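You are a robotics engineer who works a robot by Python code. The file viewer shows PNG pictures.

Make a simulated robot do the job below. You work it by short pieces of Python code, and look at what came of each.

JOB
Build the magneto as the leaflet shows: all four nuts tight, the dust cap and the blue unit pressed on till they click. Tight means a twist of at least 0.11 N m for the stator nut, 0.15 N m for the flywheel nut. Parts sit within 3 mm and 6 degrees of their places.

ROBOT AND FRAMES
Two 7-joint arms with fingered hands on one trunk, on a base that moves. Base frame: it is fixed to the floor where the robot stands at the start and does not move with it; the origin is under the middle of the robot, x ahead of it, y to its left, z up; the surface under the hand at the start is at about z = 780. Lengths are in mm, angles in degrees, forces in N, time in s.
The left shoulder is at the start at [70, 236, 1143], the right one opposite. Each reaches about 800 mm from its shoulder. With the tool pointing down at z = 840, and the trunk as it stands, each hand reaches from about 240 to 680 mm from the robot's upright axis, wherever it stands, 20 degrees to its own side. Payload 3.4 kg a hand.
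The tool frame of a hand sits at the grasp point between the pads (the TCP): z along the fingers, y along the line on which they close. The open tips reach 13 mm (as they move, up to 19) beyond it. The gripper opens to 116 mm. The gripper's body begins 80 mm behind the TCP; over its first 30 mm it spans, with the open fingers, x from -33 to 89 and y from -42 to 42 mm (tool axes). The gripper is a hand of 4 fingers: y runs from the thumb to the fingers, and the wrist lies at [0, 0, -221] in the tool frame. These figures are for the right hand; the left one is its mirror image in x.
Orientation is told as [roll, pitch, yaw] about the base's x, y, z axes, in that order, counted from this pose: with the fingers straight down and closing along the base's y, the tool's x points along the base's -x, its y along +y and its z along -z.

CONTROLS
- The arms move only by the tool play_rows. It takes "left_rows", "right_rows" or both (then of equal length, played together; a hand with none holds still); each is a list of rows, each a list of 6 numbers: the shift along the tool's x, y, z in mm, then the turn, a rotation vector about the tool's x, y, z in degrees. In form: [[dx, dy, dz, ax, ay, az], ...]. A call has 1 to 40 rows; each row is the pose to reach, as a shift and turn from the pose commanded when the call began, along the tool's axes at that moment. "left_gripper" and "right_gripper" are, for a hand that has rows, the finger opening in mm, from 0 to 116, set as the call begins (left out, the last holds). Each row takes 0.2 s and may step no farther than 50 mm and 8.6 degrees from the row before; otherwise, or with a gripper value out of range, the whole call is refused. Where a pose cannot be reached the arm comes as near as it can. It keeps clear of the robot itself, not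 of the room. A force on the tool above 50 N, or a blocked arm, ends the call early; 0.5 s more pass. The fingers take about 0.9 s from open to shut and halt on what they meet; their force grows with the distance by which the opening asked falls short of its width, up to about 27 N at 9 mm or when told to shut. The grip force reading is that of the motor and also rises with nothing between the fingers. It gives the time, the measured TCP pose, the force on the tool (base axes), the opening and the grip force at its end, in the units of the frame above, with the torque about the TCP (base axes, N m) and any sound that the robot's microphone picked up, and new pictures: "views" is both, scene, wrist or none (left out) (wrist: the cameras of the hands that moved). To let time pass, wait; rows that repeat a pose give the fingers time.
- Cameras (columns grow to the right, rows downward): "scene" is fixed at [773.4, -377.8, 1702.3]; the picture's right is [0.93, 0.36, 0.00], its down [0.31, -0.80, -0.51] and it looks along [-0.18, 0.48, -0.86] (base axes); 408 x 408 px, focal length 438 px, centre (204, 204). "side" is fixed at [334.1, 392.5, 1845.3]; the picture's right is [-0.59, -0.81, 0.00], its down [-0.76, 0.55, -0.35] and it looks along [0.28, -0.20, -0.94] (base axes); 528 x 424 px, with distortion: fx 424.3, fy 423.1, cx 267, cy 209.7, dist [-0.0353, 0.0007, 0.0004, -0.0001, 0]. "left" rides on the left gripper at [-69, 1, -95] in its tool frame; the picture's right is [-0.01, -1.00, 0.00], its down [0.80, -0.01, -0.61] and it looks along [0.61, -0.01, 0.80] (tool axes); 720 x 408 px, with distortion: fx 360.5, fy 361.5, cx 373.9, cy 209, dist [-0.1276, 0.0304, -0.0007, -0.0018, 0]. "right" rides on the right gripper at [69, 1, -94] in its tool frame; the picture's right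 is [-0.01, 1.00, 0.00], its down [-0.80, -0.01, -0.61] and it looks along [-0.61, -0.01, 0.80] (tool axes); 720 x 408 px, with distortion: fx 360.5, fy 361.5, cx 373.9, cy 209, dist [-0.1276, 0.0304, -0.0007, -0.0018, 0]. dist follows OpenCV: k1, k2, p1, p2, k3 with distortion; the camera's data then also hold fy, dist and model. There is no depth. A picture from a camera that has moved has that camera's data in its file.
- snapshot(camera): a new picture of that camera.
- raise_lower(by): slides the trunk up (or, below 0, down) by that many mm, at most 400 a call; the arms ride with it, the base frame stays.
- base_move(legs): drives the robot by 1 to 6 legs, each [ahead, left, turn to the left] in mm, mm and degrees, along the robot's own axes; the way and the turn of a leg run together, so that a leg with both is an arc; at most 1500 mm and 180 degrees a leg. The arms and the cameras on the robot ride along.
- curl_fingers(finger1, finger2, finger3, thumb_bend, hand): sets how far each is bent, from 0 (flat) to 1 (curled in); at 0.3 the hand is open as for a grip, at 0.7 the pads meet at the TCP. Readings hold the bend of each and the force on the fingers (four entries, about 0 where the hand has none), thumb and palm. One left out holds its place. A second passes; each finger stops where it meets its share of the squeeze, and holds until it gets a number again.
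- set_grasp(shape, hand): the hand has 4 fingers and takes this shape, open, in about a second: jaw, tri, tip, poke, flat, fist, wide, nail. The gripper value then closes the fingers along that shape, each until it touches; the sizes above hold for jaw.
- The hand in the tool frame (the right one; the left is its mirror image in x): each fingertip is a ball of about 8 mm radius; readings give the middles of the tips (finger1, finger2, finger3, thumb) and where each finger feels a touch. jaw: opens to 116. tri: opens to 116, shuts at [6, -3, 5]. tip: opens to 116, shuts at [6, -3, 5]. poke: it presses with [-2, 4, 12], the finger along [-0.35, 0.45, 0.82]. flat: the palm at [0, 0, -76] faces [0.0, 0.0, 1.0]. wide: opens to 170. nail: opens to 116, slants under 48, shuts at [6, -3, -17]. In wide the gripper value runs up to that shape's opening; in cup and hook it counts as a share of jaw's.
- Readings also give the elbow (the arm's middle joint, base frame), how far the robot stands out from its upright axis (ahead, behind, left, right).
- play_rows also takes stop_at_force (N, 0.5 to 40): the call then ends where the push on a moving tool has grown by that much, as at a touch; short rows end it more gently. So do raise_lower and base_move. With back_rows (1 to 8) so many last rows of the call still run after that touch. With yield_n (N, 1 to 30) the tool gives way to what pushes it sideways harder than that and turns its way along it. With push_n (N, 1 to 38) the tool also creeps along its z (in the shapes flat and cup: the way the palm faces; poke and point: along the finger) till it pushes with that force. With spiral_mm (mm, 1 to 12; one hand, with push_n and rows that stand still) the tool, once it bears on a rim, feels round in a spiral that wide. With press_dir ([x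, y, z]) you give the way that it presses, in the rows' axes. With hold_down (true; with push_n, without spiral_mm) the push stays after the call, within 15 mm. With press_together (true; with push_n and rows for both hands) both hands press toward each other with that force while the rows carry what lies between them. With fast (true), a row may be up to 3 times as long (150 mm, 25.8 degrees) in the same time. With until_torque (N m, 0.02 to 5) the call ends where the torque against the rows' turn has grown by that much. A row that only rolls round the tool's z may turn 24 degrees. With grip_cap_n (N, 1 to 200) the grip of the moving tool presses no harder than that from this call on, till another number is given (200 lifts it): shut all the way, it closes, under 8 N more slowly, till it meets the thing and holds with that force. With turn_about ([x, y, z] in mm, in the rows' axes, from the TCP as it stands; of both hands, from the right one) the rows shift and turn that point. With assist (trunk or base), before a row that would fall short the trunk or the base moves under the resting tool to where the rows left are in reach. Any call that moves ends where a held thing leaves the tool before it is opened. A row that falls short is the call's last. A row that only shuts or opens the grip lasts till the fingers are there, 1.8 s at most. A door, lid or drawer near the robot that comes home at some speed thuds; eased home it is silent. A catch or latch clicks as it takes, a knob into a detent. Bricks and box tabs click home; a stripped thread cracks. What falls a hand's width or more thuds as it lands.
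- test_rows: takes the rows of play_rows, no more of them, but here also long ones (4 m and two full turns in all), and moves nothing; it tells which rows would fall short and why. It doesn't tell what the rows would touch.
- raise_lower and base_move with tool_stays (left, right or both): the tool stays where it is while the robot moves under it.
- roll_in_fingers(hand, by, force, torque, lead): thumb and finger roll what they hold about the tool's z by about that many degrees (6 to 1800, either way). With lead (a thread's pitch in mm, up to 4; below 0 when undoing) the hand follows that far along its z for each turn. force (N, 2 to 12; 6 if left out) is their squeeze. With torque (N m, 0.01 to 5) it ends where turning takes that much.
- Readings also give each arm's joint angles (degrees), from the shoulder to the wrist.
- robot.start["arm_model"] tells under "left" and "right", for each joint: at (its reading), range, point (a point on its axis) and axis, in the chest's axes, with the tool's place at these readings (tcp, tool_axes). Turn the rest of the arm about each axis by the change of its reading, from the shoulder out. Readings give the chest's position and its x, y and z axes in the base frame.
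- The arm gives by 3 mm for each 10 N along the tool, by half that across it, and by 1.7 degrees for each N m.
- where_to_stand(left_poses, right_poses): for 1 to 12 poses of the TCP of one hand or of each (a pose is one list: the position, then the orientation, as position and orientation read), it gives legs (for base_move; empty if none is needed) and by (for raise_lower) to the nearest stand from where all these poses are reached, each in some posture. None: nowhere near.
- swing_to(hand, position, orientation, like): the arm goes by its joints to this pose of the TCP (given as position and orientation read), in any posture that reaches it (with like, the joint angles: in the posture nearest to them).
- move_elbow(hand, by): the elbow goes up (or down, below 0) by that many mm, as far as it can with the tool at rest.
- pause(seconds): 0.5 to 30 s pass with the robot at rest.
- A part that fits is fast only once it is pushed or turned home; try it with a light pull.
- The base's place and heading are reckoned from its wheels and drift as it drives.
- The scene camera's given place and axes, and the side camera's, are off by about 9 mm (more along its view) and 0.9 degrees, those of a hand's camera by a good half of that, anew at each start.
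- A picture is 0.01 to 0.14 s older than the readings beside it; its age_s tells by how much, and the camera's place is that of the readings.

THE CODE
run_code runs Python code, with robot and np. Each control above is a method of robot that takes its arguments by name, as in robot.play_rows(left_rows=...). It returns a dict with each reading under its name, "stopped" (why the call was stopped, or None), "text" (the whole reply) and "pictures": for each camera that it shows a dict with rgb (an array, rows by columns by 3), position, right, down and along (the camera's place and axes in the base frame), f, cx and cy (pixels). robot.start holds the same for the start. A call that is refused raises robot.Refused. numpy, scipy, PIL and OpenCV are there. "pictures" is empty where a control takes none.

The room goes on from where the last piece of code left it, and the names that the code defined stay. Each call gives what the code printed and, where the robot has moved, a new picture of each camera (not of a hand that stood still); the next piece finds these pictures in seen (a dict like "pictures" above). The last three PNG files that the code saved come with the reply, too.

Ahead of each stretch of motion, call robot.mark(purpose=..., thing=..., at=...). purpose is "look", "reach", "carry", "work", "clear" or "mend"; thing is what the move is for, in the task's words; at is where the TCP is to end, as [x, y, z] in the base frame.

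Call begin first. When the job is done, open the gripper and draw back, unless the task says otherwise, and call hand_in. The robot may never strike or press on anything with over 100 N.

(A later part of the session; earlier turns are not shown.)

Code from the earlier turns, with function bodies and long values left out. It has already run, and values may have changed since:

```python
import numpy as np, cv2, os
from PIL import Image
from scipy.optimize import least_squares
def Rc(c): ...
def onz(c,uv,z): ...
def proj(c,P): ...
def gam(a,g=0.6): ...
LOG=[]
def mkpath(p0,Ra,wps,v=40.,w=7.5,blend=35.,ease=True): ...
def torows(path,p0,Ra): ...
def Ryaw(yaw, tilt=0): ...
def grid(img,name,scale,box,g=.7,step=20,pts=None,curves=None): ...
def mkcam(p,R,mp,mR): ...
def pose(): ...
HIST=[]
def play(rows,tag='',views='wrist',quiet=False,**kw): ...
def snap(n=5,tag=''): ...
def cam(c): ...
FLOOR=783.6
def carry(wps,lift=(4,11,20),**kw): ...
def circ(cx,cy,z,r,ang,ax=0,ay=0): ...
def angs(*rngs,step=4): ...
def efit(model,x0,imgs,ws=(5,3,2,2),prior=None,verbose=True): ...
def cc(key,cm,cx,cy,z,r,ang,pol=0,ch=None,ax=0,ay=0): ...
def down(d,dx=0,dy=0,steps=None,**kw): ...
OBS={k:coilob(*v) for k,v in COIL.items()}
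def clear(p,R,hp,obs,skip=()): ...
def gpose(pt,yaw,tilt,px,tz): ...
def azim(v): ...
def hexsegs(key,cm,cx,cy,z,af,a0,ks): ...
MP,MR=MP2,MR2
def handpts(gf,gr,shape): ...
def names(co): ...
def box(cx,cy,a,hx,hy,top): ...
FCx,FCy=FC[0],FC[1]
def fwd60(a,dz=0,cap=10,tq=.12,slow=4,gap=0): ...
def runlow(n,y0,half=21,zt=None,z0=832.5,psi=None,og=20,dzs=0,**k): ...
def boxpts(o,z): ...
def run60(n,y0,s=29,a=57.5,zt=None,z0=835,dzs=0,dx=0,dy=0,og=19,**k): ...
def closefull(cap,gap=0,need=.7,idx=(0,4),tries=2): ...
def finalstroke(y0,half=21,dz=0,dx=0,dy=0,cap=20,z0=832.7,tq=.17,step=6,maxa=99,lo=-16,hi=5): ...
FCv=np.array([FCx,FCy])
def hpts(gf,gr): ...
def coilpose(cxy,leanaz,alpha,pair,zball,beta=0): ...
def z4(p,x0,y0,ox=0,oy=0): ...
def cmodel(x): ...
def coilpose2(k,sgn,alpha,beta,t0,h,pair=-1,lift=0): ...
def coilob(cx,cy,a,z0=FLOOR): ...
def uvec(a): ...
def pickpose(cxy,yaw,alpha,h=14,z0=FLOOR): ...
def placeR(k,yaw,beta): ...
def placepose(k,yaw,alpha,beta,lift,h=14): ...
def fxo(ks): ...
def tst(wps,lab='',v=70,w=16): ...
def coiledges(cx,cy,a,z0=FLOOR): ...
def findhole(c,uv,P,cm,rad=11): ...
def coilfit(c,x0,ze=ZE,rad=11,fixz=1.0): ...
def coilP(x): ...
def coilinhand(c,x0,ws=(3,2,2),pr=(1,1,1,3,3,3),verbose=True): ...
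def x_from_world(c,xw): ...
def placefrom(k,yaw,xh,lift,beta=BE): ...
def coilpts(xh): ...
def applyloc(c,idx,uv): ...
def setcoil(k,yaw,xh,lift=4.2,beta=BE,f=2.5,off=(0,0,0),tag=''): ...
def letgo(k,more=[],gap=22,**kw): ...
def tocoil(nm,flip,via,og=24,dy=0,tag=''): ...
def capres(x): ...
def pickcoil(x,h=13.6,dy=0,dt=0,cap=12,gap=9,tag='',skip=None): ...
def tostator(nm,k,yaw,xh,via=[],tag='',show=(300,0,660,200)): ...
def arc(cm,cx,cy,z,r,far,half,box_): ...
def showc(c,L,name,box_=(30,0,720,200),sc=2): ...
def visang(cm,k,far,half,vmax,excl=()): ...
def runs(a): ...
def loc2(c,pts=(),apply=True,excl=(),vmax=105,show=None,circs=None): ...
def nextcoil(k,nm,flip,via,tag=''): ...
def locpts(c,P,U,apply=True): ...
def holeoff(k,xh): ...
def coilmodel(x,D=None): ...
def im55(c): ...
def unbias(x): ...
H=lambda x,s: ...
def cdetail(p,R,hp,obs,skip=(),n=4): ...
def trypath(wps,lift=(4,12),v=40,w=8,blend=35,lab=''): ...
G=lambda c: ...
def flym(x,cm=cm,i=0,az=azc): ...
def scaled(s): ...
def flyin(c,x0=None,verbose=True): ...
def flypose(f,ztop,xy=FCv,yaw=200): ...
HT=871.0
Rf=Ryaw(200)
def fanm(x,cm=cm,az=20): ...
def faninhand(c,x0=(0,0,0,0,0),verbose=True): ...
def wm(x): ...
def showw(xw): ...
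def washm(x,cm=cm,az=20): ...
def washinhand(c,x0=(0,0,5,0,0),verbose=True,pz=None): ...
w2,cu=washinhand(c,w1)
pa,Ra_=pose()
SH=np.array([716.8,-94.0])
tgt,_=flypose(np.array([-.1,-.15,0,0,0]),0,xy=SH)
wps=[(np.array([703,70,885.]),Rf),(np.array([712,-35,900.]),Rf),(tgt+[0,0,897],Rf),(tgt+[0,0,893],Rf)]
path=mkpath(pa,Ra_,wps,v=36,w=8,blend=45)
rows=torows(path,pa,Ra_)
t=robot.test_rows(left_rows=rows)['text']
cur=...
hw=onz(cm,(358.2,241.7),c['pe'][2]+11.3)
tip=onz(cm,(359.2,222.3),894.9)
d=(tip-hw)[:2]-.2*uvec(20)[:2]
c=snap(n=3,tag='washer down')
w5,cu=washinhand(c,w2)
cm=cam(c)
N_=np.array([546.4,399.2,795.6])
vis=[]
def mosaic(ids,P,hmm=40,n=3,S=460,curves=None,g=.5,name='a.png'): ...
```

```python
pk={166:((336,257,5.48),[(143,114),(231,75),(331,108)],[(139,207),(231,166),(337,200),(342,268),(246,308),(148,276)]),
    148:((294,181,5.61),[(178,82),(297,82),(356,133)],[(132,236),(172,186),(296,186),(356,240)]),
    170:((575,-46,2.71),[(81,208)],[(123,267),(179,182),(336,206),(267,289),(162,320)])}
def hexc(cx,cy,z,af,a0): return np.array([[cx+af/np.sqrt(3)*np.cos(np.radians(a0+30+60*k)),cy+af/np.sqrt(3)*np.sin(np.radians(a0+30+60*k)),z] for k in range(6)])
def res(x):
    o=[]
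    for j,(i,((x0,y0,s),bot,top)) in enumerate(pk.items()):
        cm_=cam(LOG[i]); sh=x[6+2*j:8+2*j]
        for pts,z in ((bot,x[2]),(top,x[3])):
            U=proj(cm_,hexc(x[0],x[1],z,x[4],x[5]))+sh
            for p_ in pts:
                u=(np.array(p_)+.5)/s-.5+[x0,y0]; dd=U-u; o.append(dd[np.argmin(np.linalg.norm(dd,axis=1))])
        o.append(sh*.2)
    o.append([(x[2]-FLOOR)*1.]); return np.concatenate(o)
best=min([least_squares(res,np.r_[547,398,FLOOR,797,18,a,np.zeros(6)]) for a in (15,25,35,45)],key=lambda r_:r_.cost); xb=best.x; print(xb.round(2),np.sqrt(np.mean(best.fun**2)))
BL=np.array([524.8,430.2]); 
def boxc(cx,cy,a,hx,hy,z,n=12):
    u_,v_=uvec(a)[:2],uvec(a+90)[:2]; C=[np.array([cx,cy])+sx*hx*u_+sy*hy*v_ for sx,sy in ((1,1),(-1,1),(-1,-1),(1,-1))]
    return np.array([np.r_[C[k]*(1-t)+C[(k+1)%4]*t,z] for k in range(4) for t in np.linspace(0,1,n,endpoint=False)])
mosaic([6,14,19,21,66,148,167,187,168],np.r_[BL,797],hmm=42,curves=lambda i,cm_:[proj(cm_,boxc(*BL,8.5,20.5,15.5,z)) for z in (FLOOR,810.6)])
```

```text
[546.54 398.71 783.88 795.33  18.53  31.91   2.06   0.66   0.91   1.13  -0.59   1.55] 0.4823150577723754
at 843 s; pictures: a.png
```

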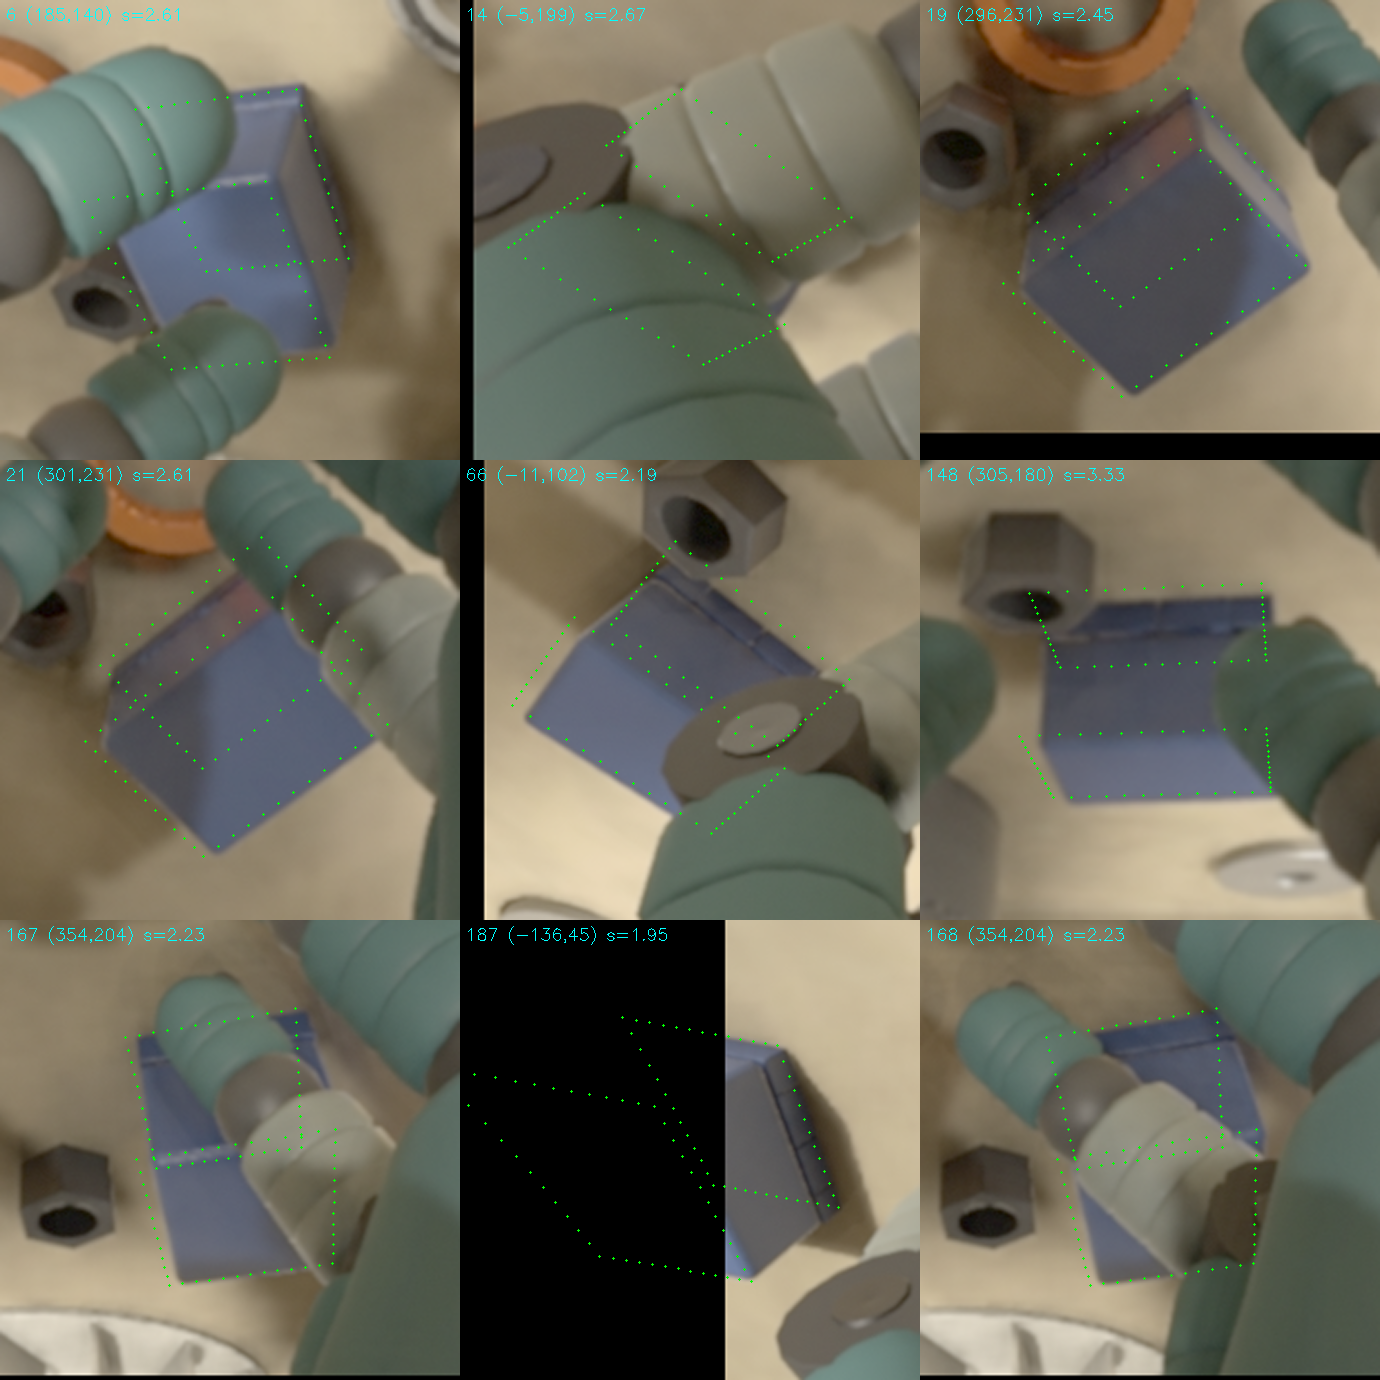

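```python
BN=np.array([546.5,398.7]); BAF,BH=18.5,11.6
OBS['bnut']=[('c',*BN,10.2,795.4)]; OBS['blue']=[box(523.3,431.2,8.5,20,15.2,811)]; OBS['wash']=[('c',FCx,FCy,23.3,876)]
NZ=-17.6
gpn=gpose(np.r_[BN,FLOOR+9.3],121.9,0,-19,NZ); hv=(gpn[0]+[0,0,24],gpn[1]); print(gpn[0])
hn=lambda g:handpts([g],[g],'nail')
print(clear(*gpn,hn(31),OBS,skip=('bnut',)))
pa,Ra_=pose()
pre=[(pa,Ra_),(pa+[0,0,1.5],Ra_),(pa+[0,0,8],Ra_),(pa+[0,0,20],Ra_)]
wps=[(pa+[0,0,42],Rf),(np.array([680,120,890.]),Ryaw(170)),(hv[0]+[20,-45,25],Ryaw(125)),hv]
path=pre+mkpath(pre[-1][0],Ra_,wps,v=44,w=8,blend=22)
print([clear(p_,R_,hn(31),OBS)[0] for p_,R_ in path]); rows=torows(path+[gpn],pa,Ra_)
t=robot.test_rows(left_rows=rows)['text']; print(t[:400])
```

```text
[556.54 382.57 775.3 ]
(14.6, 'blue')
[0.8, 2.1, 8.1, 15.9, 22.6, 21.8, 41.5, 40.7, 60.1, 73.5, 97.8, 88.9, 82.3, 71.4, 50.4, 37.8, 23.3, 17.6, 15.2]
every row is in reach
left fingertips at the last pose, as now bent (base frame): [[529.0, 387.0, 793.0], [549.0, 354.0, 793.0], [583.0, 375.0, 793.0], [563.0, 408.0, 793.0]]
at 843 s; pictures: scene, side
```

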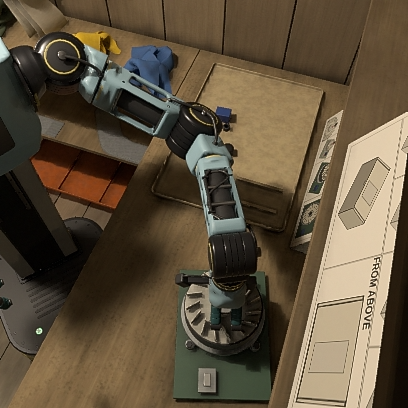

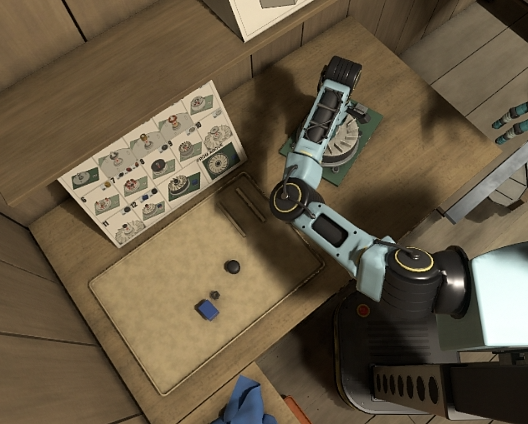

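```python
robot.mark(purpose='reach',thing='flywheel nut',at=[round(float(v)) for v in gpn[0]])
r=play(torows(path,pa,Ra_),left_gripper=31,tag='to black nut')
c=snap(tag='over black nut'); cm=cam(c)
def bnutfit(c,x0,verbose=True,pz=1.0,hole=True,far=None,near=None):
    cm=cam(c); az=azim(cm['position']-np.array([x0[0],x0[1],0]))
    far=[k for k in range(6) if np.cos(np.radians(x0[3]+60*k-az))<-.25] if far is None else far; near=[k for k in range(6) if np.cos(np.radians(x0[3]+60*k-az))>.3] if near is None else near
    def m(x):
        cx,cy,z,a0=x
        return hexsegs(0,cm,cx,cy,z,BAF,a0,far)+hexsegs(0,cm,cx,cy,z-BH,BAF,a0,near)+([cc(0,cm,cx,cy,z,6.3,angs((az-70,az+70),step=14),1)] if hole else [])
    return efit(m,x0,{0:G(c)},ws=(4,3,2,2),prior=lambda x:np.array([(x[2]-x0[2])/pz]),verbose=verbose)
xn,cu=bnutfit(c,[*BN,795.3,31.9]); grid(c['rgb'],'a.png',7,(280,60,450,200),curves=cu,g=.55,step=10)
```

```text
rows 19 innov [-0.36 -2.17 -0.36] [ 0.09 -0.11 -0.06]
t 848.2 stopped: None
  pos [555.0, 380.2, 799.0] [-0.1, 0.0, 121.9] est [556.36 381.48 799.12] [ -0.07  -0.01 121.87]
  F [0.6, -0.1, 0.4] M [-0.01, 0.0, -0.01] gap 30.1 grip 0.1 ff [0.1, 0.0, 0.0, 0.1, 0.1, 0.1]
  tips [[-19.0, 23.2, -17.3], [19.1, 23.0, -16.7], [19.5, -22.7, -17.1], [-19.3, -23.5, -17.5]] bend [0.63, 0.63, 0.63, 0.48]
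  q [42.4, 128.6, -97.5, 109.7, 109.4, -38.8, -141.8] elbow [351.8, 374.5, 1252.5] chest z 1145.1
LOG 194 over black nut
fit [546.36 399.   795.05  31.78] | rms [(6, 0.31), (6, 0.09), (2, 0.24), (6, 0.27), (11, 0.32)]
at 848 s; pictures: scene, left, side, a.png
```

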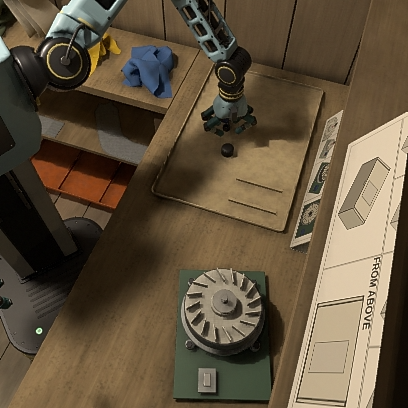

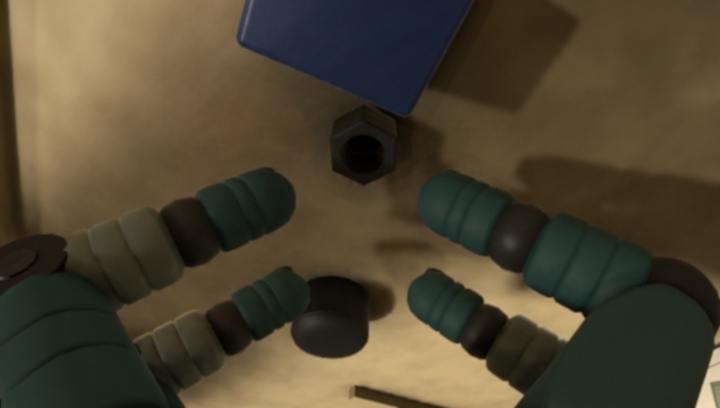

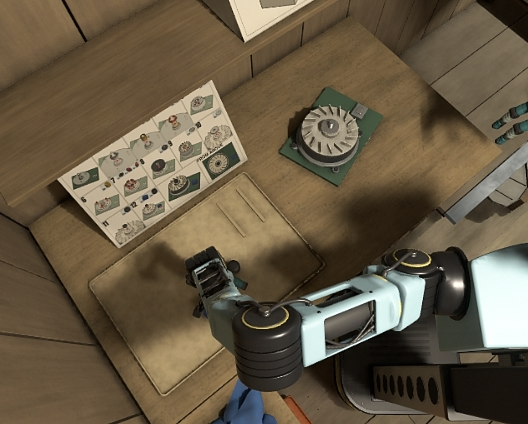

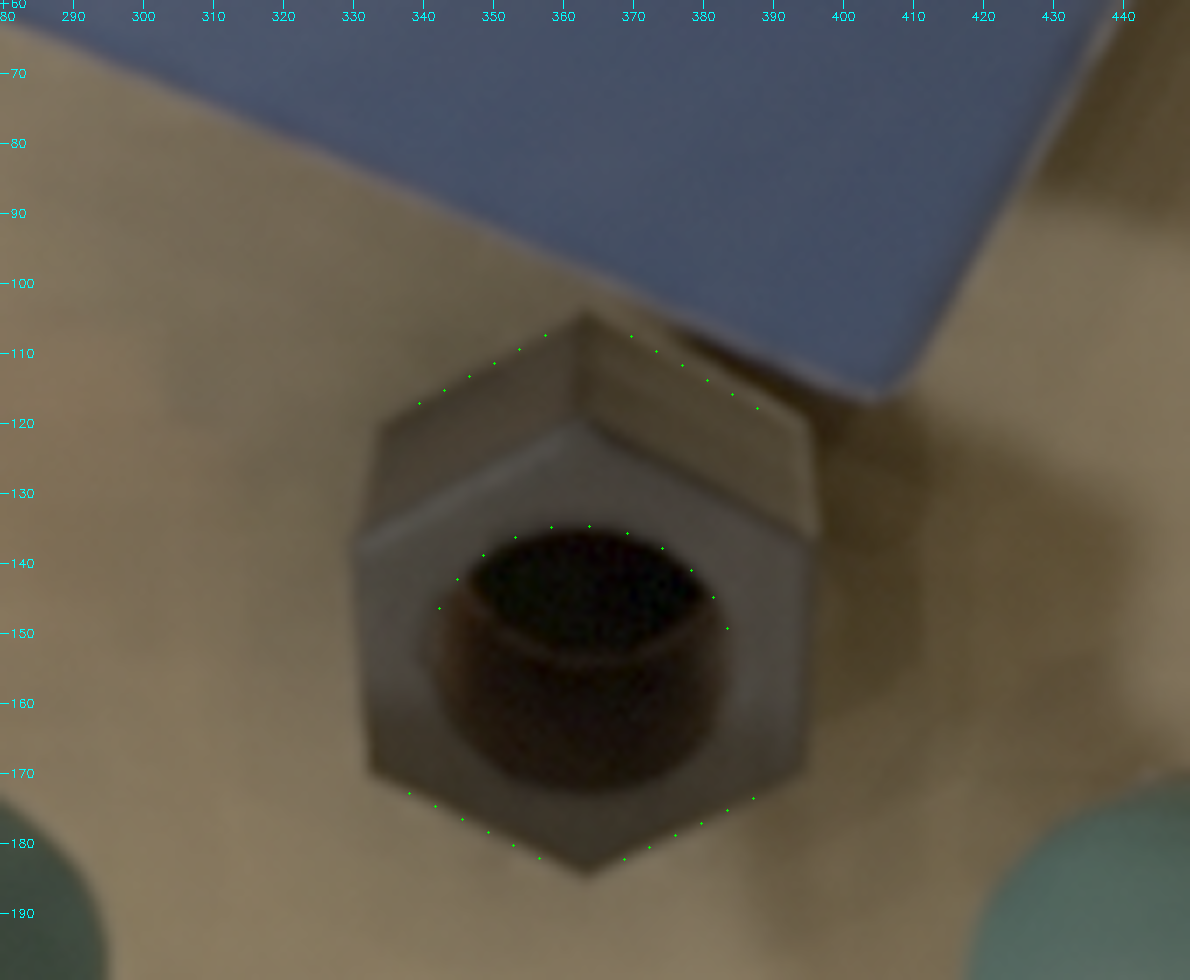

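```python
pa,Ra_=pose(); pg,Rg=gpose(np.r_[xn[:2],FLOOR+9.3-1.2],121.8,0,-19,NZ); print(pg-pa); D=pa[2]-pg[2]
path=[(np.r_[pg[:2],pa[2]-z],Rg) for z in (5,11,16,20,22.3,23.8,D)]
r=play(torows(path,pa,Ra_),left_gripper=27,stop_at_force=3,tag='round black nut')
c=snap(n=3,tag='round black nut'); xn2,cu=bnutfit(c,xn,pz=.5); print('nut top in hand',c['Re'].T@(xn2[:3]-c['pe']))
grid(c['rgb'],'a.png',6,(260,120,470,280),curves=cu,g=.55,step=10)
```

```text
[  0.01   1.37 -25.02]
rows 7 innov [ 1.27 -2.17  1.4 ] [0.07 0.06 0.04]
t 850.5 stopped: stopped in row 7 (left hand): the force on the tool changed by as much as was asked; the commanded pose now lies on the row's line, as far along as the tool got
  pos [556.9, 381.6, 775.7] [0.2, -0.1, 121.9] est [557.64 380.67 775.5 ] [  0.02  -0.09 121.84]
  F [-0.1, 0.3, 0.1] M [0.01, 0.0, 0.04] gap 27.1 grip 0.1 ff [0.0, 0.0, 0.1, 0.0, 0.2, 0.1]
  tips [[-19.2, 22.9, -17.3], [18.8, 21.0, -17.9], [18.9, -22.3, -16.9], [-18.7, -21.8, -16.7]] bend [0.65, 0.65, 0.65, 0.48]
  q [42.5, 124.6, -100.2, 107.2, 108.5, -36.0, -141.0] elbow [369.8, 377.2, 1236.8] chest z 1145.1
  * stopped in row 7 (left hand) the force on the tool changed by as much as was asked; the commanded pose now lies on the row's line, as far along as the tool got
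LOG 195 round black nut
fit [547.17 397.36 794.11  30.5 ] | rms [(6, 0.42), (6, 0.11), (5, 0.37), (11, 0.27)]
nut top in hand [-19.73   0.1  -18.58]
at 851 s; pictures: scene, left, side, a.png
```

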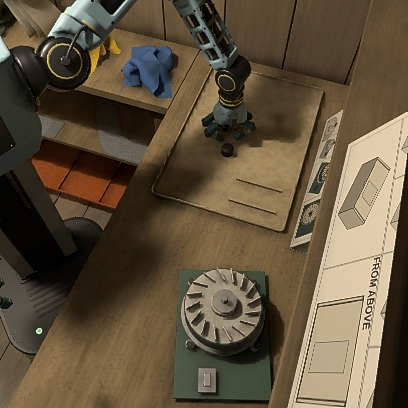

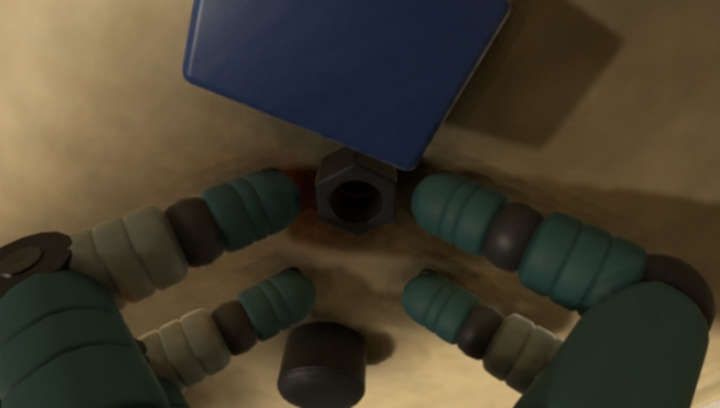

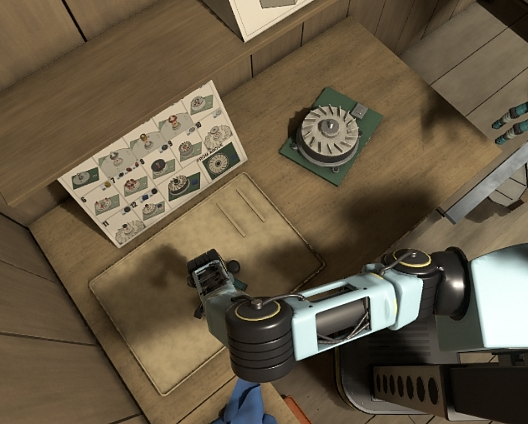

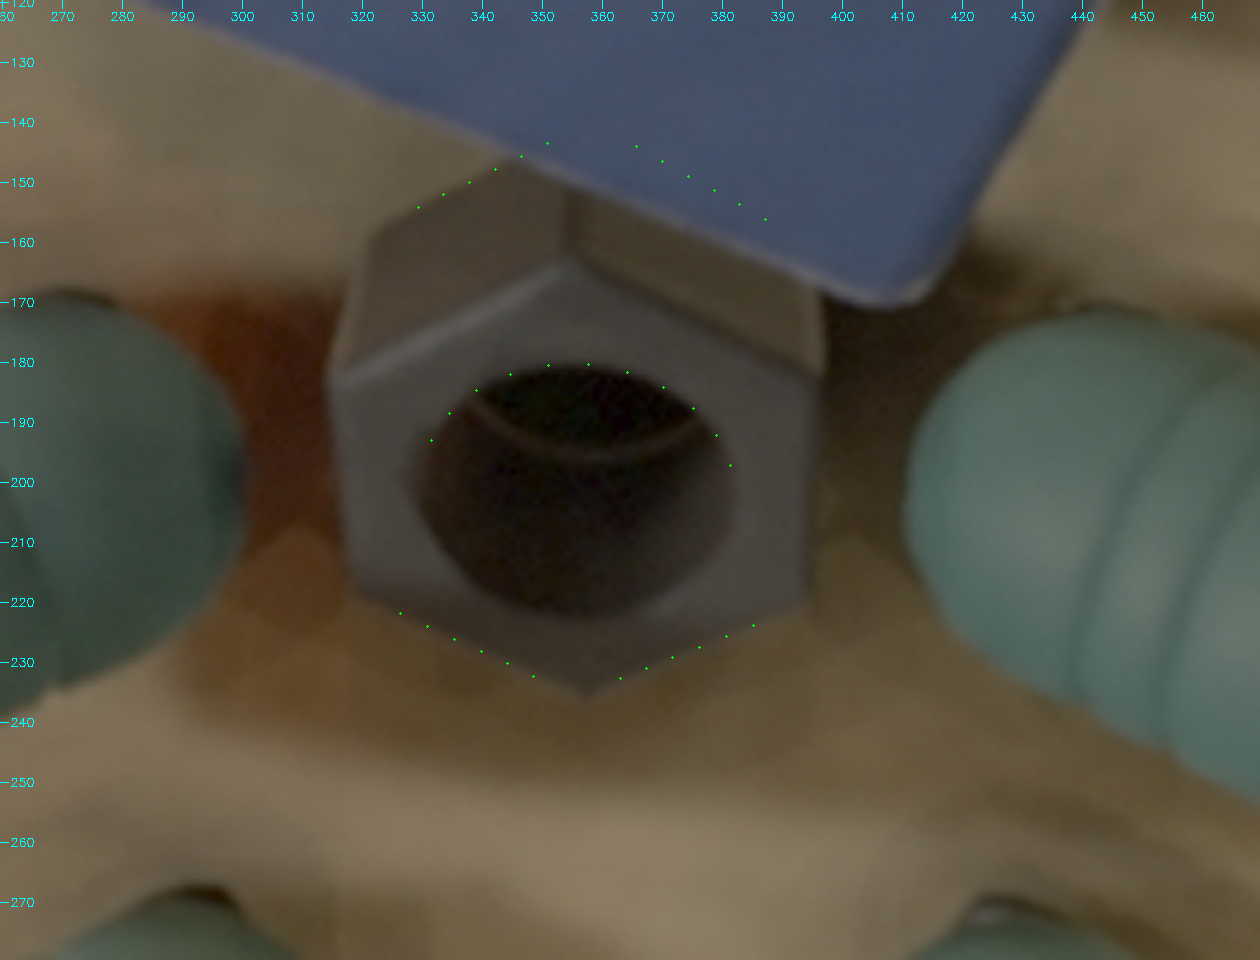

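```python
cmT=mkcam(np.zeros(3),Ryaw(180),MP,MR)
for u in [(263,201),(447,207)]: print(onz(cmT,u,17.3).round(1))
print(onz(cmT,(355.6,201.5),19.2).round(1))
pa,Ra_=pose(); dxy=Ra_@[-1.0,0,0]
r=play(torows([(pa+dxy,Ra_),(pa+dxy-[0,0,1.2],Ra_)],pa,Ra_),quiet=True); print(r['left_ft_force'])
r=play([[0]*6]*3,push_n=4,left_gripper=0,grip_cap_n=9,tag='shut black nut')
c=snap(n=3,tag='black nut gripped'); xn3,cu=bnutfit(c,xn2,pz=.7); print('nut top in hand',c['Re'].T@(xn3[:3]-c['pe']))
grid(c['rgb'],'a.png',6,(260,120,470,280),curves=cu,g=.55,step=10)
```

```text
[-18.8 -23.2  17.3]
[-17.7  22.4  17.3]
[-20.4  -0.1  19.2]
[0.3, -1.2, 1.4]
rows 3 innov [-0.01  0.92  0.44] [-0.08 -0.01  0.04]
t 852.5 stopped: None
  pos [556.7, 383.1, 774.3] [0.1, 0.0, 121.9] est [557.03 383.3  775.55] [  0.09   0.01 121.93]
  F [-0.3, -0.6, 4.2] M [-0.05, -0.01, 0.0] gap 10.8 grip 8.5 ff [0.9, 0.1, 0.0, 0.0, 0.4, 0.0]
  tips [[-19.1, 17.6, -17.7], [19.3, 6.4, -17.5], [18.6, -7.2, -17.4], [-19.1, -16.4, -18.3]] bend [0.69, 0.76, 0.76, 0.48]
  q [42.7, 124.4, -100.5, 106.8, 108.8, -35.9, -141.5] elbow [369.8, 377.2, 1236.8] chest z 1145.1
  * left_mean force [-0.08, -0.19, 3.87]
  * left_touch [[-19.2, 12.2, -13.1], None, None, [-18.4, -10.3, -17.2]]
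  * right_mean force [0.25, 0.06, -0.04]
LOG 196 black nut gripped
fit [546.87 398.01 794.2   31.07] | rms [(6, 0.16), (5, 0.13), (1, 0.52), (5, 0.47), (11, 0.37)]
nut top in hand [-17.85   0.87 -18.64]
at 852 s; pictures: scene, left, side, a.png
```

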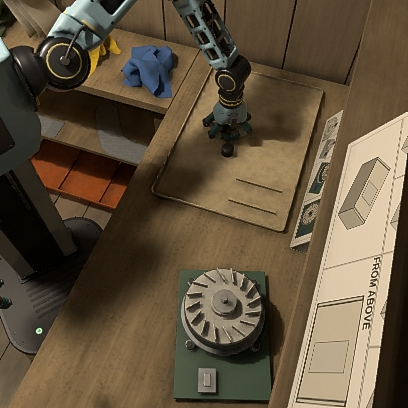

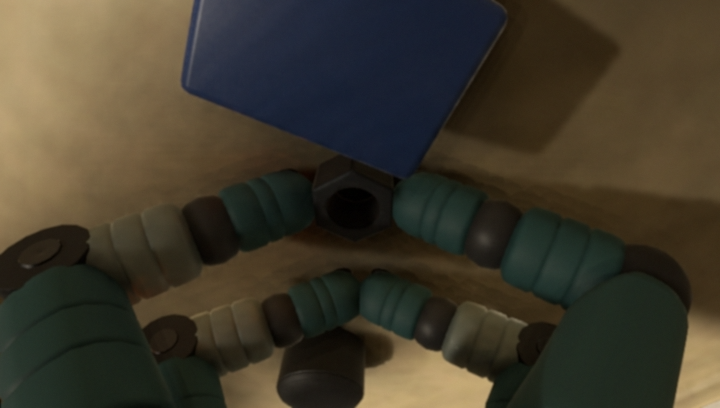

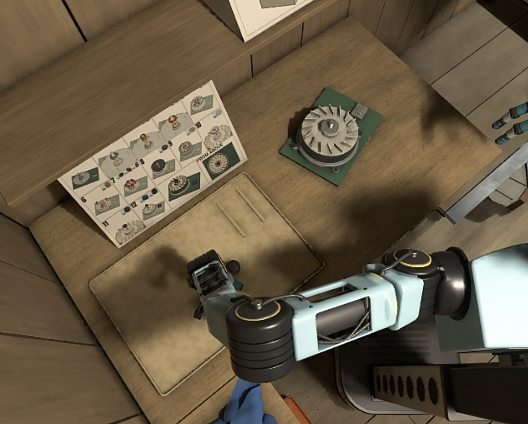

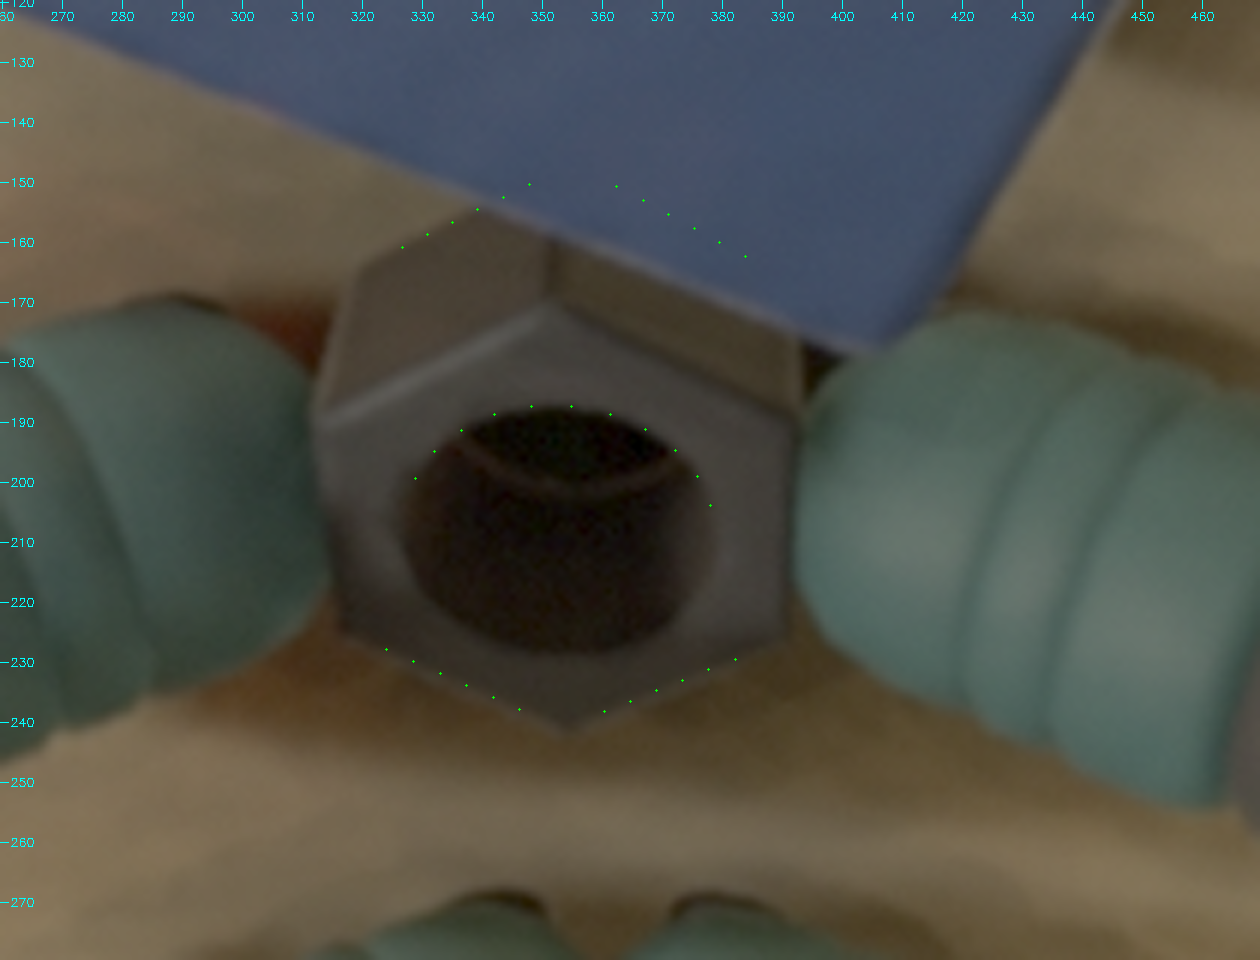

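```python
r=play([[0]*6]*4,push_n=4,left_gripper=0,grip_cap_n=12,tag='shut black nut 2')
c=snap(n=3,tag='black nut gripped'); xn3,cu=bnutfit(c,xn3,pz=.7); print('nut top in hand',c['Re'].T@(xn3[:3]-c['pe']))
grid(c['rgb'],'a.png',6,(260,120,470,280),curves=cu,g=.55,step=10)
```

```text
rows 4 innov [ 0.38 -0.18 -1.88] [ 0.14  0.02 -0.  ]
t 853.4 stopped: None
  pos [557.3, 383.2, 773.1] [0.1, -0.1, 121.9] est [557.41 383.12 773.67] [  0.03  -0.13 121.93]
  F [0.4, -0.7, 4.9] M [0.06, 0.06, -0.02] gap 10.5 grip 12.1 ff [11.3, 0.0, 0.0, 0.0, 11.6, 0.0]
  tips [[-19.1, 14.2, -18.8], [19.3, 5.8, -19.1], [19.2, -5.8, -17.8], [-18.9, -14.9, -18.7]] bend [0.71, 0.77, 0.77, 0.48]
  q [42.7, 124.1, -100.7, 106.6, 108.7, -35.7, -141.4] elbow [368.2, 375.7, 1234.0] chest z 1143.6
  * left_mean force [0.39, -0.34, 1.65]
  * left_touch [[-17.7, 9.7, -16.7], None, None, [-17.7, -10.1, -16.6]]
  * right_mean force [-0.1, -0.05, -0.21]
LOG 197 black nut gripped
fit [547.37 397.82 793.75  31.25] | rms [(6, 0.22), (5, 0.2), (4, 0.35), (11, 0.38)]
nut top in hand [-17.83   0.76 -20.04]
at 853 s; pictures: scene, side, a.png
```

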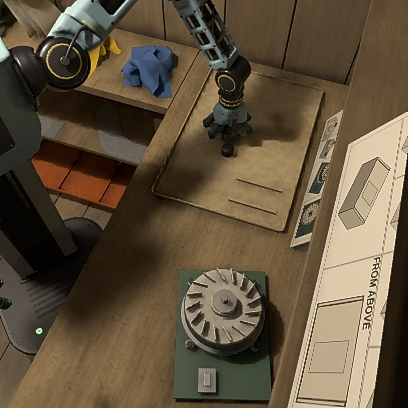

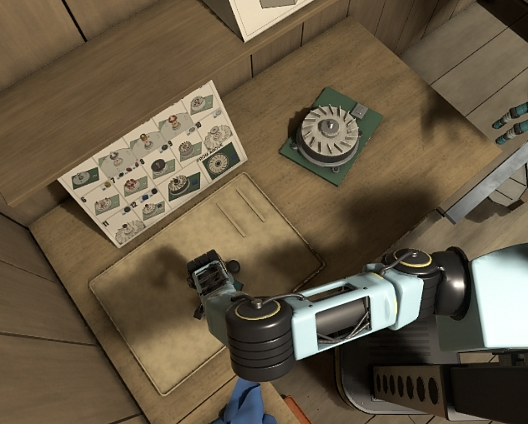

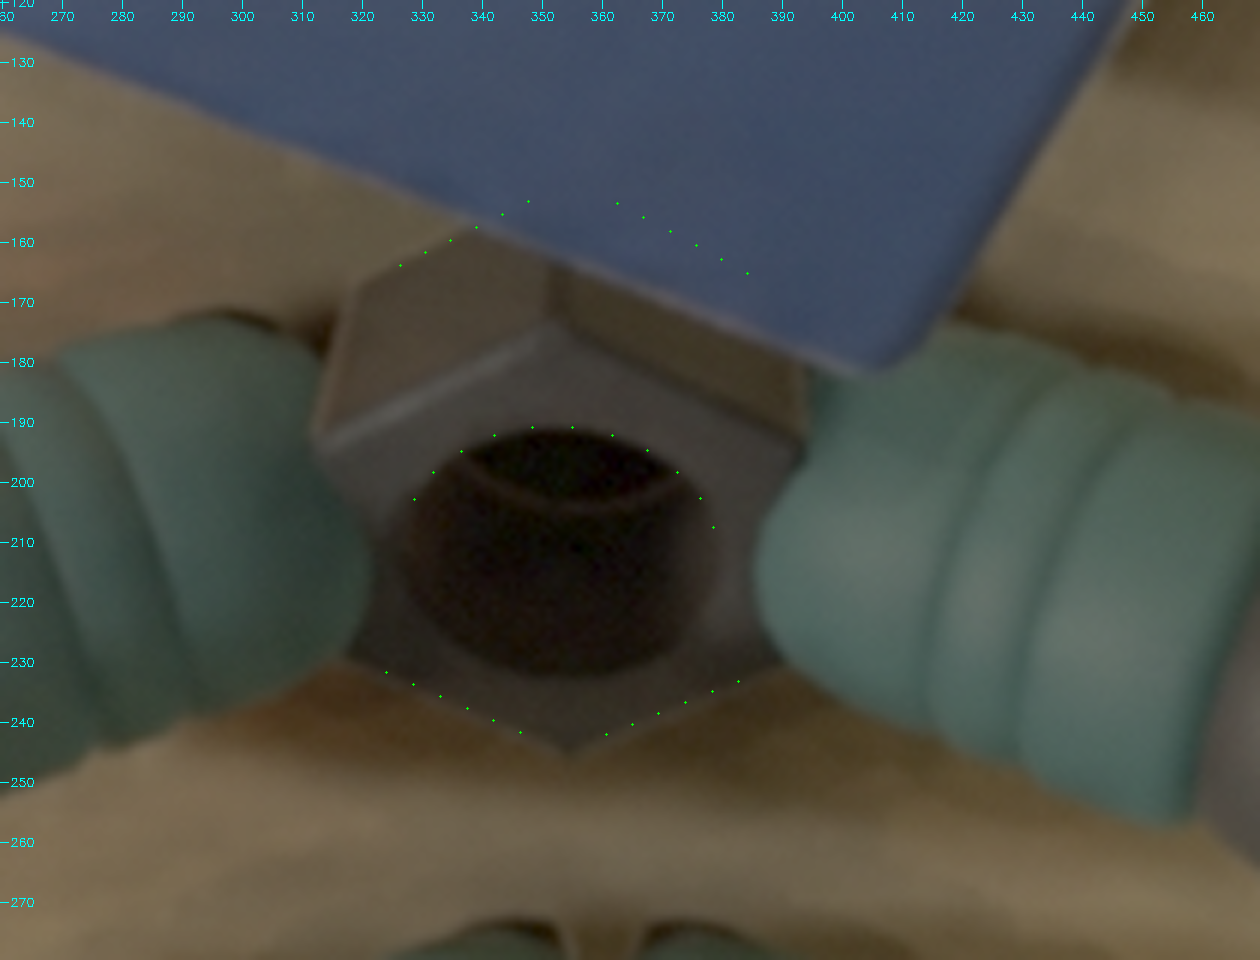

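```python
st=[j for j,h in enumerate(HIST) if str(h[0]).startswith('n3')]; print(st[0],st[-1],len(HIST))
for j in range(st[0],st[0]+34):
    h=HIST[j]; r_=h[3]; print(j,h[0],len(h[1]),np.round(h[1][-1],1).tolist(),{k:v for k,v in h[2].items()},'t',r_['clock'],'z',r_['left_position'][2],'yaw',r_['left_orientation'][2],'gap',r_['left_finger_gap'],'F',r_['left_ft_force'],'ff',r_['left_finger forces'][0],r_['left_finger forces'][4],'S' if r_['stopped'] else '',{k:r_[k] for k in r_ if 'sound' in k or 'heard' in k})
```

```text
209 213 342
209 n3a 13 [25.1, -315.7, 12.4, -0.0, -0.3, -44.2] {'left_gripper': 19} t 537.8 z 821.8 yaw -116.7 gap 19.3 F [1.0, -0.3, 1.1] ff 0.1 0.1  {}
210 n3b 6 [0.8, 1.6, 22.1, 0.3, 0.2, 1.2] {'stop_at_force': 2.5} t 539.5 z 797.9 yaw -118.1 gap 19.3 F [-0.4, -0.4, 1.6] ff 0.2 0.0  {}
211 n3c 1 [0, 0, 0, 0, 0, 0] {'left_gripper': 4, 'grip_cap_n': 12} t 540.5 z 797.9 yaw -118.1 gap 10.8 F [1.0, 0.1, 0.6] ff 11.6 11.5  {}
212 n3d 15 [-183.6, 342.1, -67.4, 0.1, 0.1, 76.0] {} t 544.3 z 868.7 yaw 166.0 gap 10.0 F [-0.4, 0.9, 1.1] ff 11.6 11.6  {}
213 n3e 12 [0.6, 0.3, 33.0, 0.0, 0.0, 0.0] {'stop_at_force': 3.5} t 547.6 z 837.4 yaw 166.0 gap 10.6 F [-1.7, 0.8, 0.7] ff 12.6 12.5 S {}
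214 turn 6 [0.0, 0.0, 0.7, 0.0, 0.0, 51.0] {'until_torque': 0.12} t 549.5 z 836.5 yaw 114.8 gap 9.5 F [-1.1, 0.2, 3.5] ff 13.6 12.0  {}
215 turn 5 [0.0, 0.0, -3.2, 0.0, 0.0, -54.4] {'left_gripper': 19, 'fast': True} t 551.0 z 839.0 yaw 169.4 gap 18.9 F [0.0, -0.4, 0.4] ff 0.0 0.1  {}
216 turn 11 [0.0, 0.0, 0.0, 0.0, 0.0, 57.5] {'left_gripper': 7, 'grip_cap_n': 12, 'until_torque': 0.13} t 554.1 z 838.2 yaw 112.0 gap 10.7 F [-0.6, -1.9, 0.2] ff 10.9 8.7  {}
217 turn 5 [0.0, 0.0, 0.0, 0.0, 0.0, -57.5] {'left_gripper': 19, 'fast': True} t 555.8 z 839.1 yaw 169.6 gap 19.2 F [0.3, -0.1, -0.7] ff 0.1 0.0  {}
218 turn 11 [0.0, 0.0, 0.0, 0.0, 0.0, 57.5] {'left_gripper': 7, 'grip_cap_n': 12, 'until_torque': 0.13} t 558.5 z 837.8 yaw 112.0 gap 12.3 F [-3.8, 0.3, 0.2] ff 11.5 8.5  {}
219 turn 5 [0.0, 0.0, 0.0, 0.0, 0.0, -57.5] {'left_gripper': 19, 'fast': True} t 559.9 z 839.0 yaw 169.7 gap 18.1 F [-0.3, 1.0, 0.5] ff 0.0 0.7  {}
220 turn 11 [0.0, 0.0, 0.0, 0.0, 0.0, 57.5] {'left_gripper': 7, 'grip_cap_n': 12, 'until_torque': 0.13} t 562.5 z 839.0 yaw 111.9 gap 11.0 F [-2.0, -0.9, 0.8] ff 11.2 8.5  {}
221 turn 5 [0.0, 0.0, 0.0, 0.0, 0.0, -57.5] {'left_gripper': 19, 'fast': True} t 564.1 z 839.0 yaw 169.8 gap 18.1 F [-0.3, -0.8, 0.1] ff 0.1 0.0  {}
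222 turn 11 [0.0, 0.0, 0.0, 0.0, 0.0, 57.5] {'left_gripper': 7, 'grip_cap_n': 12, 'until_torque': 0.13} t 566.9 z 837.2 yaw 111.9 gap 12.3 F [-2.9, -0.8, -1.0] ff 10.6 7.6  {}
223 turn 5 [0.0, 0.0, 0.0, 0.0, 0.0, -57.5] {'left_gripper': 19, 'fast': True} t 568.5 z 837.4 yaw 169.5 gap 19.0 F [-1.1, 0.2, 0.3] ff 0.0 0.1  {}
224 turn 11 [0.0, 0.0, 0.0, 0.0, 0.0, 57.5] {'left_gripper': 7, 'grip_cap_n': 12, 'until_torque': 0.13} t 571.3 z 836.8 yaw 112.1 gap 8.9 F [-1.3, 0.9, 0.2] ff 10.4 9.0  {}
225 turn 5 [0.0, 0.0, 0.0, 0.0, 0.0, -57.5] {'left_gripper': 19, 'fast': True} t 573.0 z 840.0 yaw 169.6 gap 17.7 F [0.3, -0.2, 0.2] ff 0.1 0.0  {}
226 turn 11 [0.0, 0.0, 0.0, 0.0, 0.0, 57.5] {'left_gripper': 7, 'grip_cap_n': 12, 'until_torque': 0.13} t 575.8 z 838.3 yaw 111.7 gap 12.3 F [-2.6, 1.0, -0.2] ff 10.8 8.5  {}
227 turn 5 [0.0, 0.6, 0.0, 0.0, 0.0, -57.5] {'left_gripper': 19, 'fast': True} t 577.4 z 838.8 yaw 169.3 gap 19.2 F [-1.0, 0.4, 0.1] ff 0.0 0.0  {}
228 turn 11 [0.0, 0.0, 0.1, 0.0, 0.0, 57.0] {'left_gripper': 7, 'grip_cap_n': 12, 'until_torque': 0.13} t 580.1 z 837.3 yaw 112.4 gap 11.5 F [-1.4, 0.9, -0.7] ff 5.4 4.7  {}
229 turn 5 [0.0, 0.0, 0.0, 0.0, 0.0, -57.0] {'left_gripper': 19, 'fast': True} t 581.8 z 839.0 yaw 169.5 gap 18.1 F [0.5, 0.3, 0.5] ff 0.0 0.1  {}
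230 turn 11 [0.0, 0.0, 0.1, 0.0, 0.0, 57.0] {'left_gripper': 7, 'grip_cap_n': 12, 'until_torque': 0.13} t 584.9 z 837.8 yaw 112.6 gap 11.4 F [0.0, 0.3, 0.2] ff 4.4 4.7  {}
231 turn 5 [0.0, 0.0, 0.0, 0.0, 0.0, -57.0] {'left_gripper': 19, 'fast': True} t 586.5 z 839.2 yaw 169.5 gap 17.8 F [0.6, 0.3, -0.7] ff 0.1 0.1  {}
232 turn 11 [0.0, 0.0, 0.1, 0.0, 0.0, 57.0] {'left_gripper': 7, 'grip_cap_n': 12, 'until_torque': 0.13} t 589.3 z 838.1 yaw 112.5 gap 11.1 F [-2.2, 1.0, 0.6] ff 10.9 10.0  {}
233 turn 5 [0.0, 0.0, 0.0, 0.0, 0.0, -57.0] {'left_gripper': 19, 'fast': True} t 590.9 z 838.7 yaw 169.7 gap 19.4 F [-0.5, 0.4, 0.0] ff 0.1 0.0  {}
234 turn 11 [0.0, 0.0, 0.1, 0.0, 0.0, 57.0] {'left_gripper': 7, 'grip_cap_n': 12, 'until_torque': 0.13} t 593.6 z 839.5 yaw 112.4 gap 12.4 F [-1.2, -1.4, 0.0] ff 11.2 8.8  {}
235 turn 5 [0.0, 0.0, 0.0, 0.0, 0.0, -57.0] {'left_gripper': 19, 'fast': True} t 595.3 z 839.7 yaw 169.2 gap 19.4 F [0.5, 0.1, -0.8] ff 0.0 0.0  {}
236 turn 11 [0.0, 0.0, 0.1, 0.0, 0.0, 57.0] {'left_gripper': 7, 'grip_cap_n': 12, 'until_torque': 0.13} t 598.0 z 839.0 yaw 112.2 gap 12.2 F [1.2, -0.2, 0.5] ff 10.4 10.9  {}
237 turn 5 [0.0, 0.0, 0.0, 0.0, 0.0, -57.0] {'left_gripper': 19, 'fast': True} t 599.6 z 839.0 yaw 169.5 gap 18.6 F [0.0, -0.2, 0.3] ff 0.0 0.0  {}
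238 turn 11 [0.0, 0.0, 0.1, 0.0, 0.0, 57.0] {'left_gripper': 7, 'grip_cap_n': 12, 'until_torque': 0.13} t 602.4 z 838.7 yaw 112.4 gap 8.9 F [-0.4, -0.1, 0.4] ff 8.8 7.6  {}
239 turn 5 [0.0, 0.0, 0.0, 0.0, 0.0, -57.0] {'left_gripper': 19, 'fast': True} t 603.9 z 838.7 yaw 169.7 gap 18.2 F [-0.1, -0.4, 0.1] ff 0.1 0.3  {}
240 turn 11 [0.0, 0.0, 0.1, 0.0, 0.0, 57.0] {'left_gripper': 7, 'grip_cap_n': 12, 'until_torque': 0.13} t 606.6 z 839.3 yaw 112.5 gap 12.2 F [-1.0, 0.8, -0.4] ff 4.1 3.7  {}
241 turn 5 [0.0, 0.0, 0.0, 0.0, 0.0, -57.0] {'left_gripper': 19, 'fast': True} t 608.0 z 839.5 yaw 169.6 gap 19.8 F [0.6, 0.5, -0.2] ff 0.0 0.4  {}
242 turn 11 [0.0, 0.0, 0.1, 0.0, 0.0, 57.0] {'left_gripper': 7, 'grip_cap_n': 12, 'until_torque': 0.13} t 610.7 z 838.6 yaw 112.3 gap 10.3 F [0.4, -0.7, 1.0] ff 4.3 4.5  {}
at 853 s; pictures: none, as the robot has not moved
```

```python
OBS.pop('bnut',None)
NB=np.array([-18.2,.5,-8.7])   # nut's bottom centre in the tool frame
def nutpose(yaw,zb,xy=FCv,nb=None):
    R=Ryaw(yaw); return np.r_[xy,zb]-R@(NB if nb is None else nb),R
pa,Ra_=pose(); SH=np.array([717.0,-93.9]); Y0=262
wps=[(pa+[12,-12,48],Ryaw(128)),(np.array([640,230,870.]),Ryaw(175)),(np.array([705,10,900.]),Ryaw(240)),nutpose(Y0,908,SH),nutpose(Y0,900.5,SH)]
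path=mkpath(pa+[0,0,14],Ra_,wps,v=42,w=8.2,blend=30); print([clear(p_,R_,handpts([14],[0],'nail'),OBS)[0] for p_,R_ in path])
ok=trypath(wps,lift=(2.5,7,14),v=42,w=8.2,blend=30)
if ok:
    robot.mark(purpose='carry',thing='flywheel nut',at=[round(float(v)) for v in nutpose(Y0,880,SH)[0]])
    r=carry(wps,lift=(2.5,7,14),v=42,w=8.2,blend=30,tag='nut over shaft')
    c=snap(tag='nut over shaft'); cm=cam(c)
    cur=[proj(cm,circ(FCx,FCy,894.9,5,angs((0,345),step=15))),proj(cm,circ(FCx,FCy,876,23.3,angs((0,355),step=5))),proj(cm,circ(FCx,FCy,876,6.5,angs((0,345),step=15))),proj(cm,circ(FCx,FCy,HT-18.4,78.4,angs((0,358),step=2)))]
    grid(c['rgb'],'a.png',5,(230,50,490,270),curves=cur,g=.7,step=10)
```

```text
[16.5, 30.9, 39.8, 47.8, 56.2, 69.5, 84.1, 90.8, 94.5, 93.9, 97.5, 80.3, 65.2, 58.3, 46.1, 39.0, 39.4, 18.0, 14.0, 8.2]
 23 every row is in reach
rows 23 innov [-1.38 -0.9  -0.9 ] [ 0.   -0.02 -0.29]
t 858.7 stopped: None
  pos [716.7, -77.4, 890.6] [0.0, 0.0, -98.3] est [718.35 -76.26 891.35] [  0.01   0.   -98.15]
  F [0.1, -0.1, -0.3] M [0.02, 0.01, -0.03] gap 10.4 grip 11.6 ff [8.6, 0.0, 0.0, 0.1, 8.7, 0.1]
  tips [[-19.1, 14.2, -18.8], [19.3, 5.8, -19.1], [19.2, -5.8, -17.8], [-18.9, -14.9, -18.7]] bend [0.71, 0.77, 0.77, 0.48]
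  q [52.9, 46.0, -40.6, 85.6, 62.3, -106.6, 52.7] elbow [547.6, 171.4, 1039.7] chest z 1144.3
  * left_touch [[-18.9, 10.7, -19.8], None, None, [-18.9, -8.8, -19.1]]
LOG 198 nut over shaft
at 859 s; pictures: scene, left, side, a.png
```

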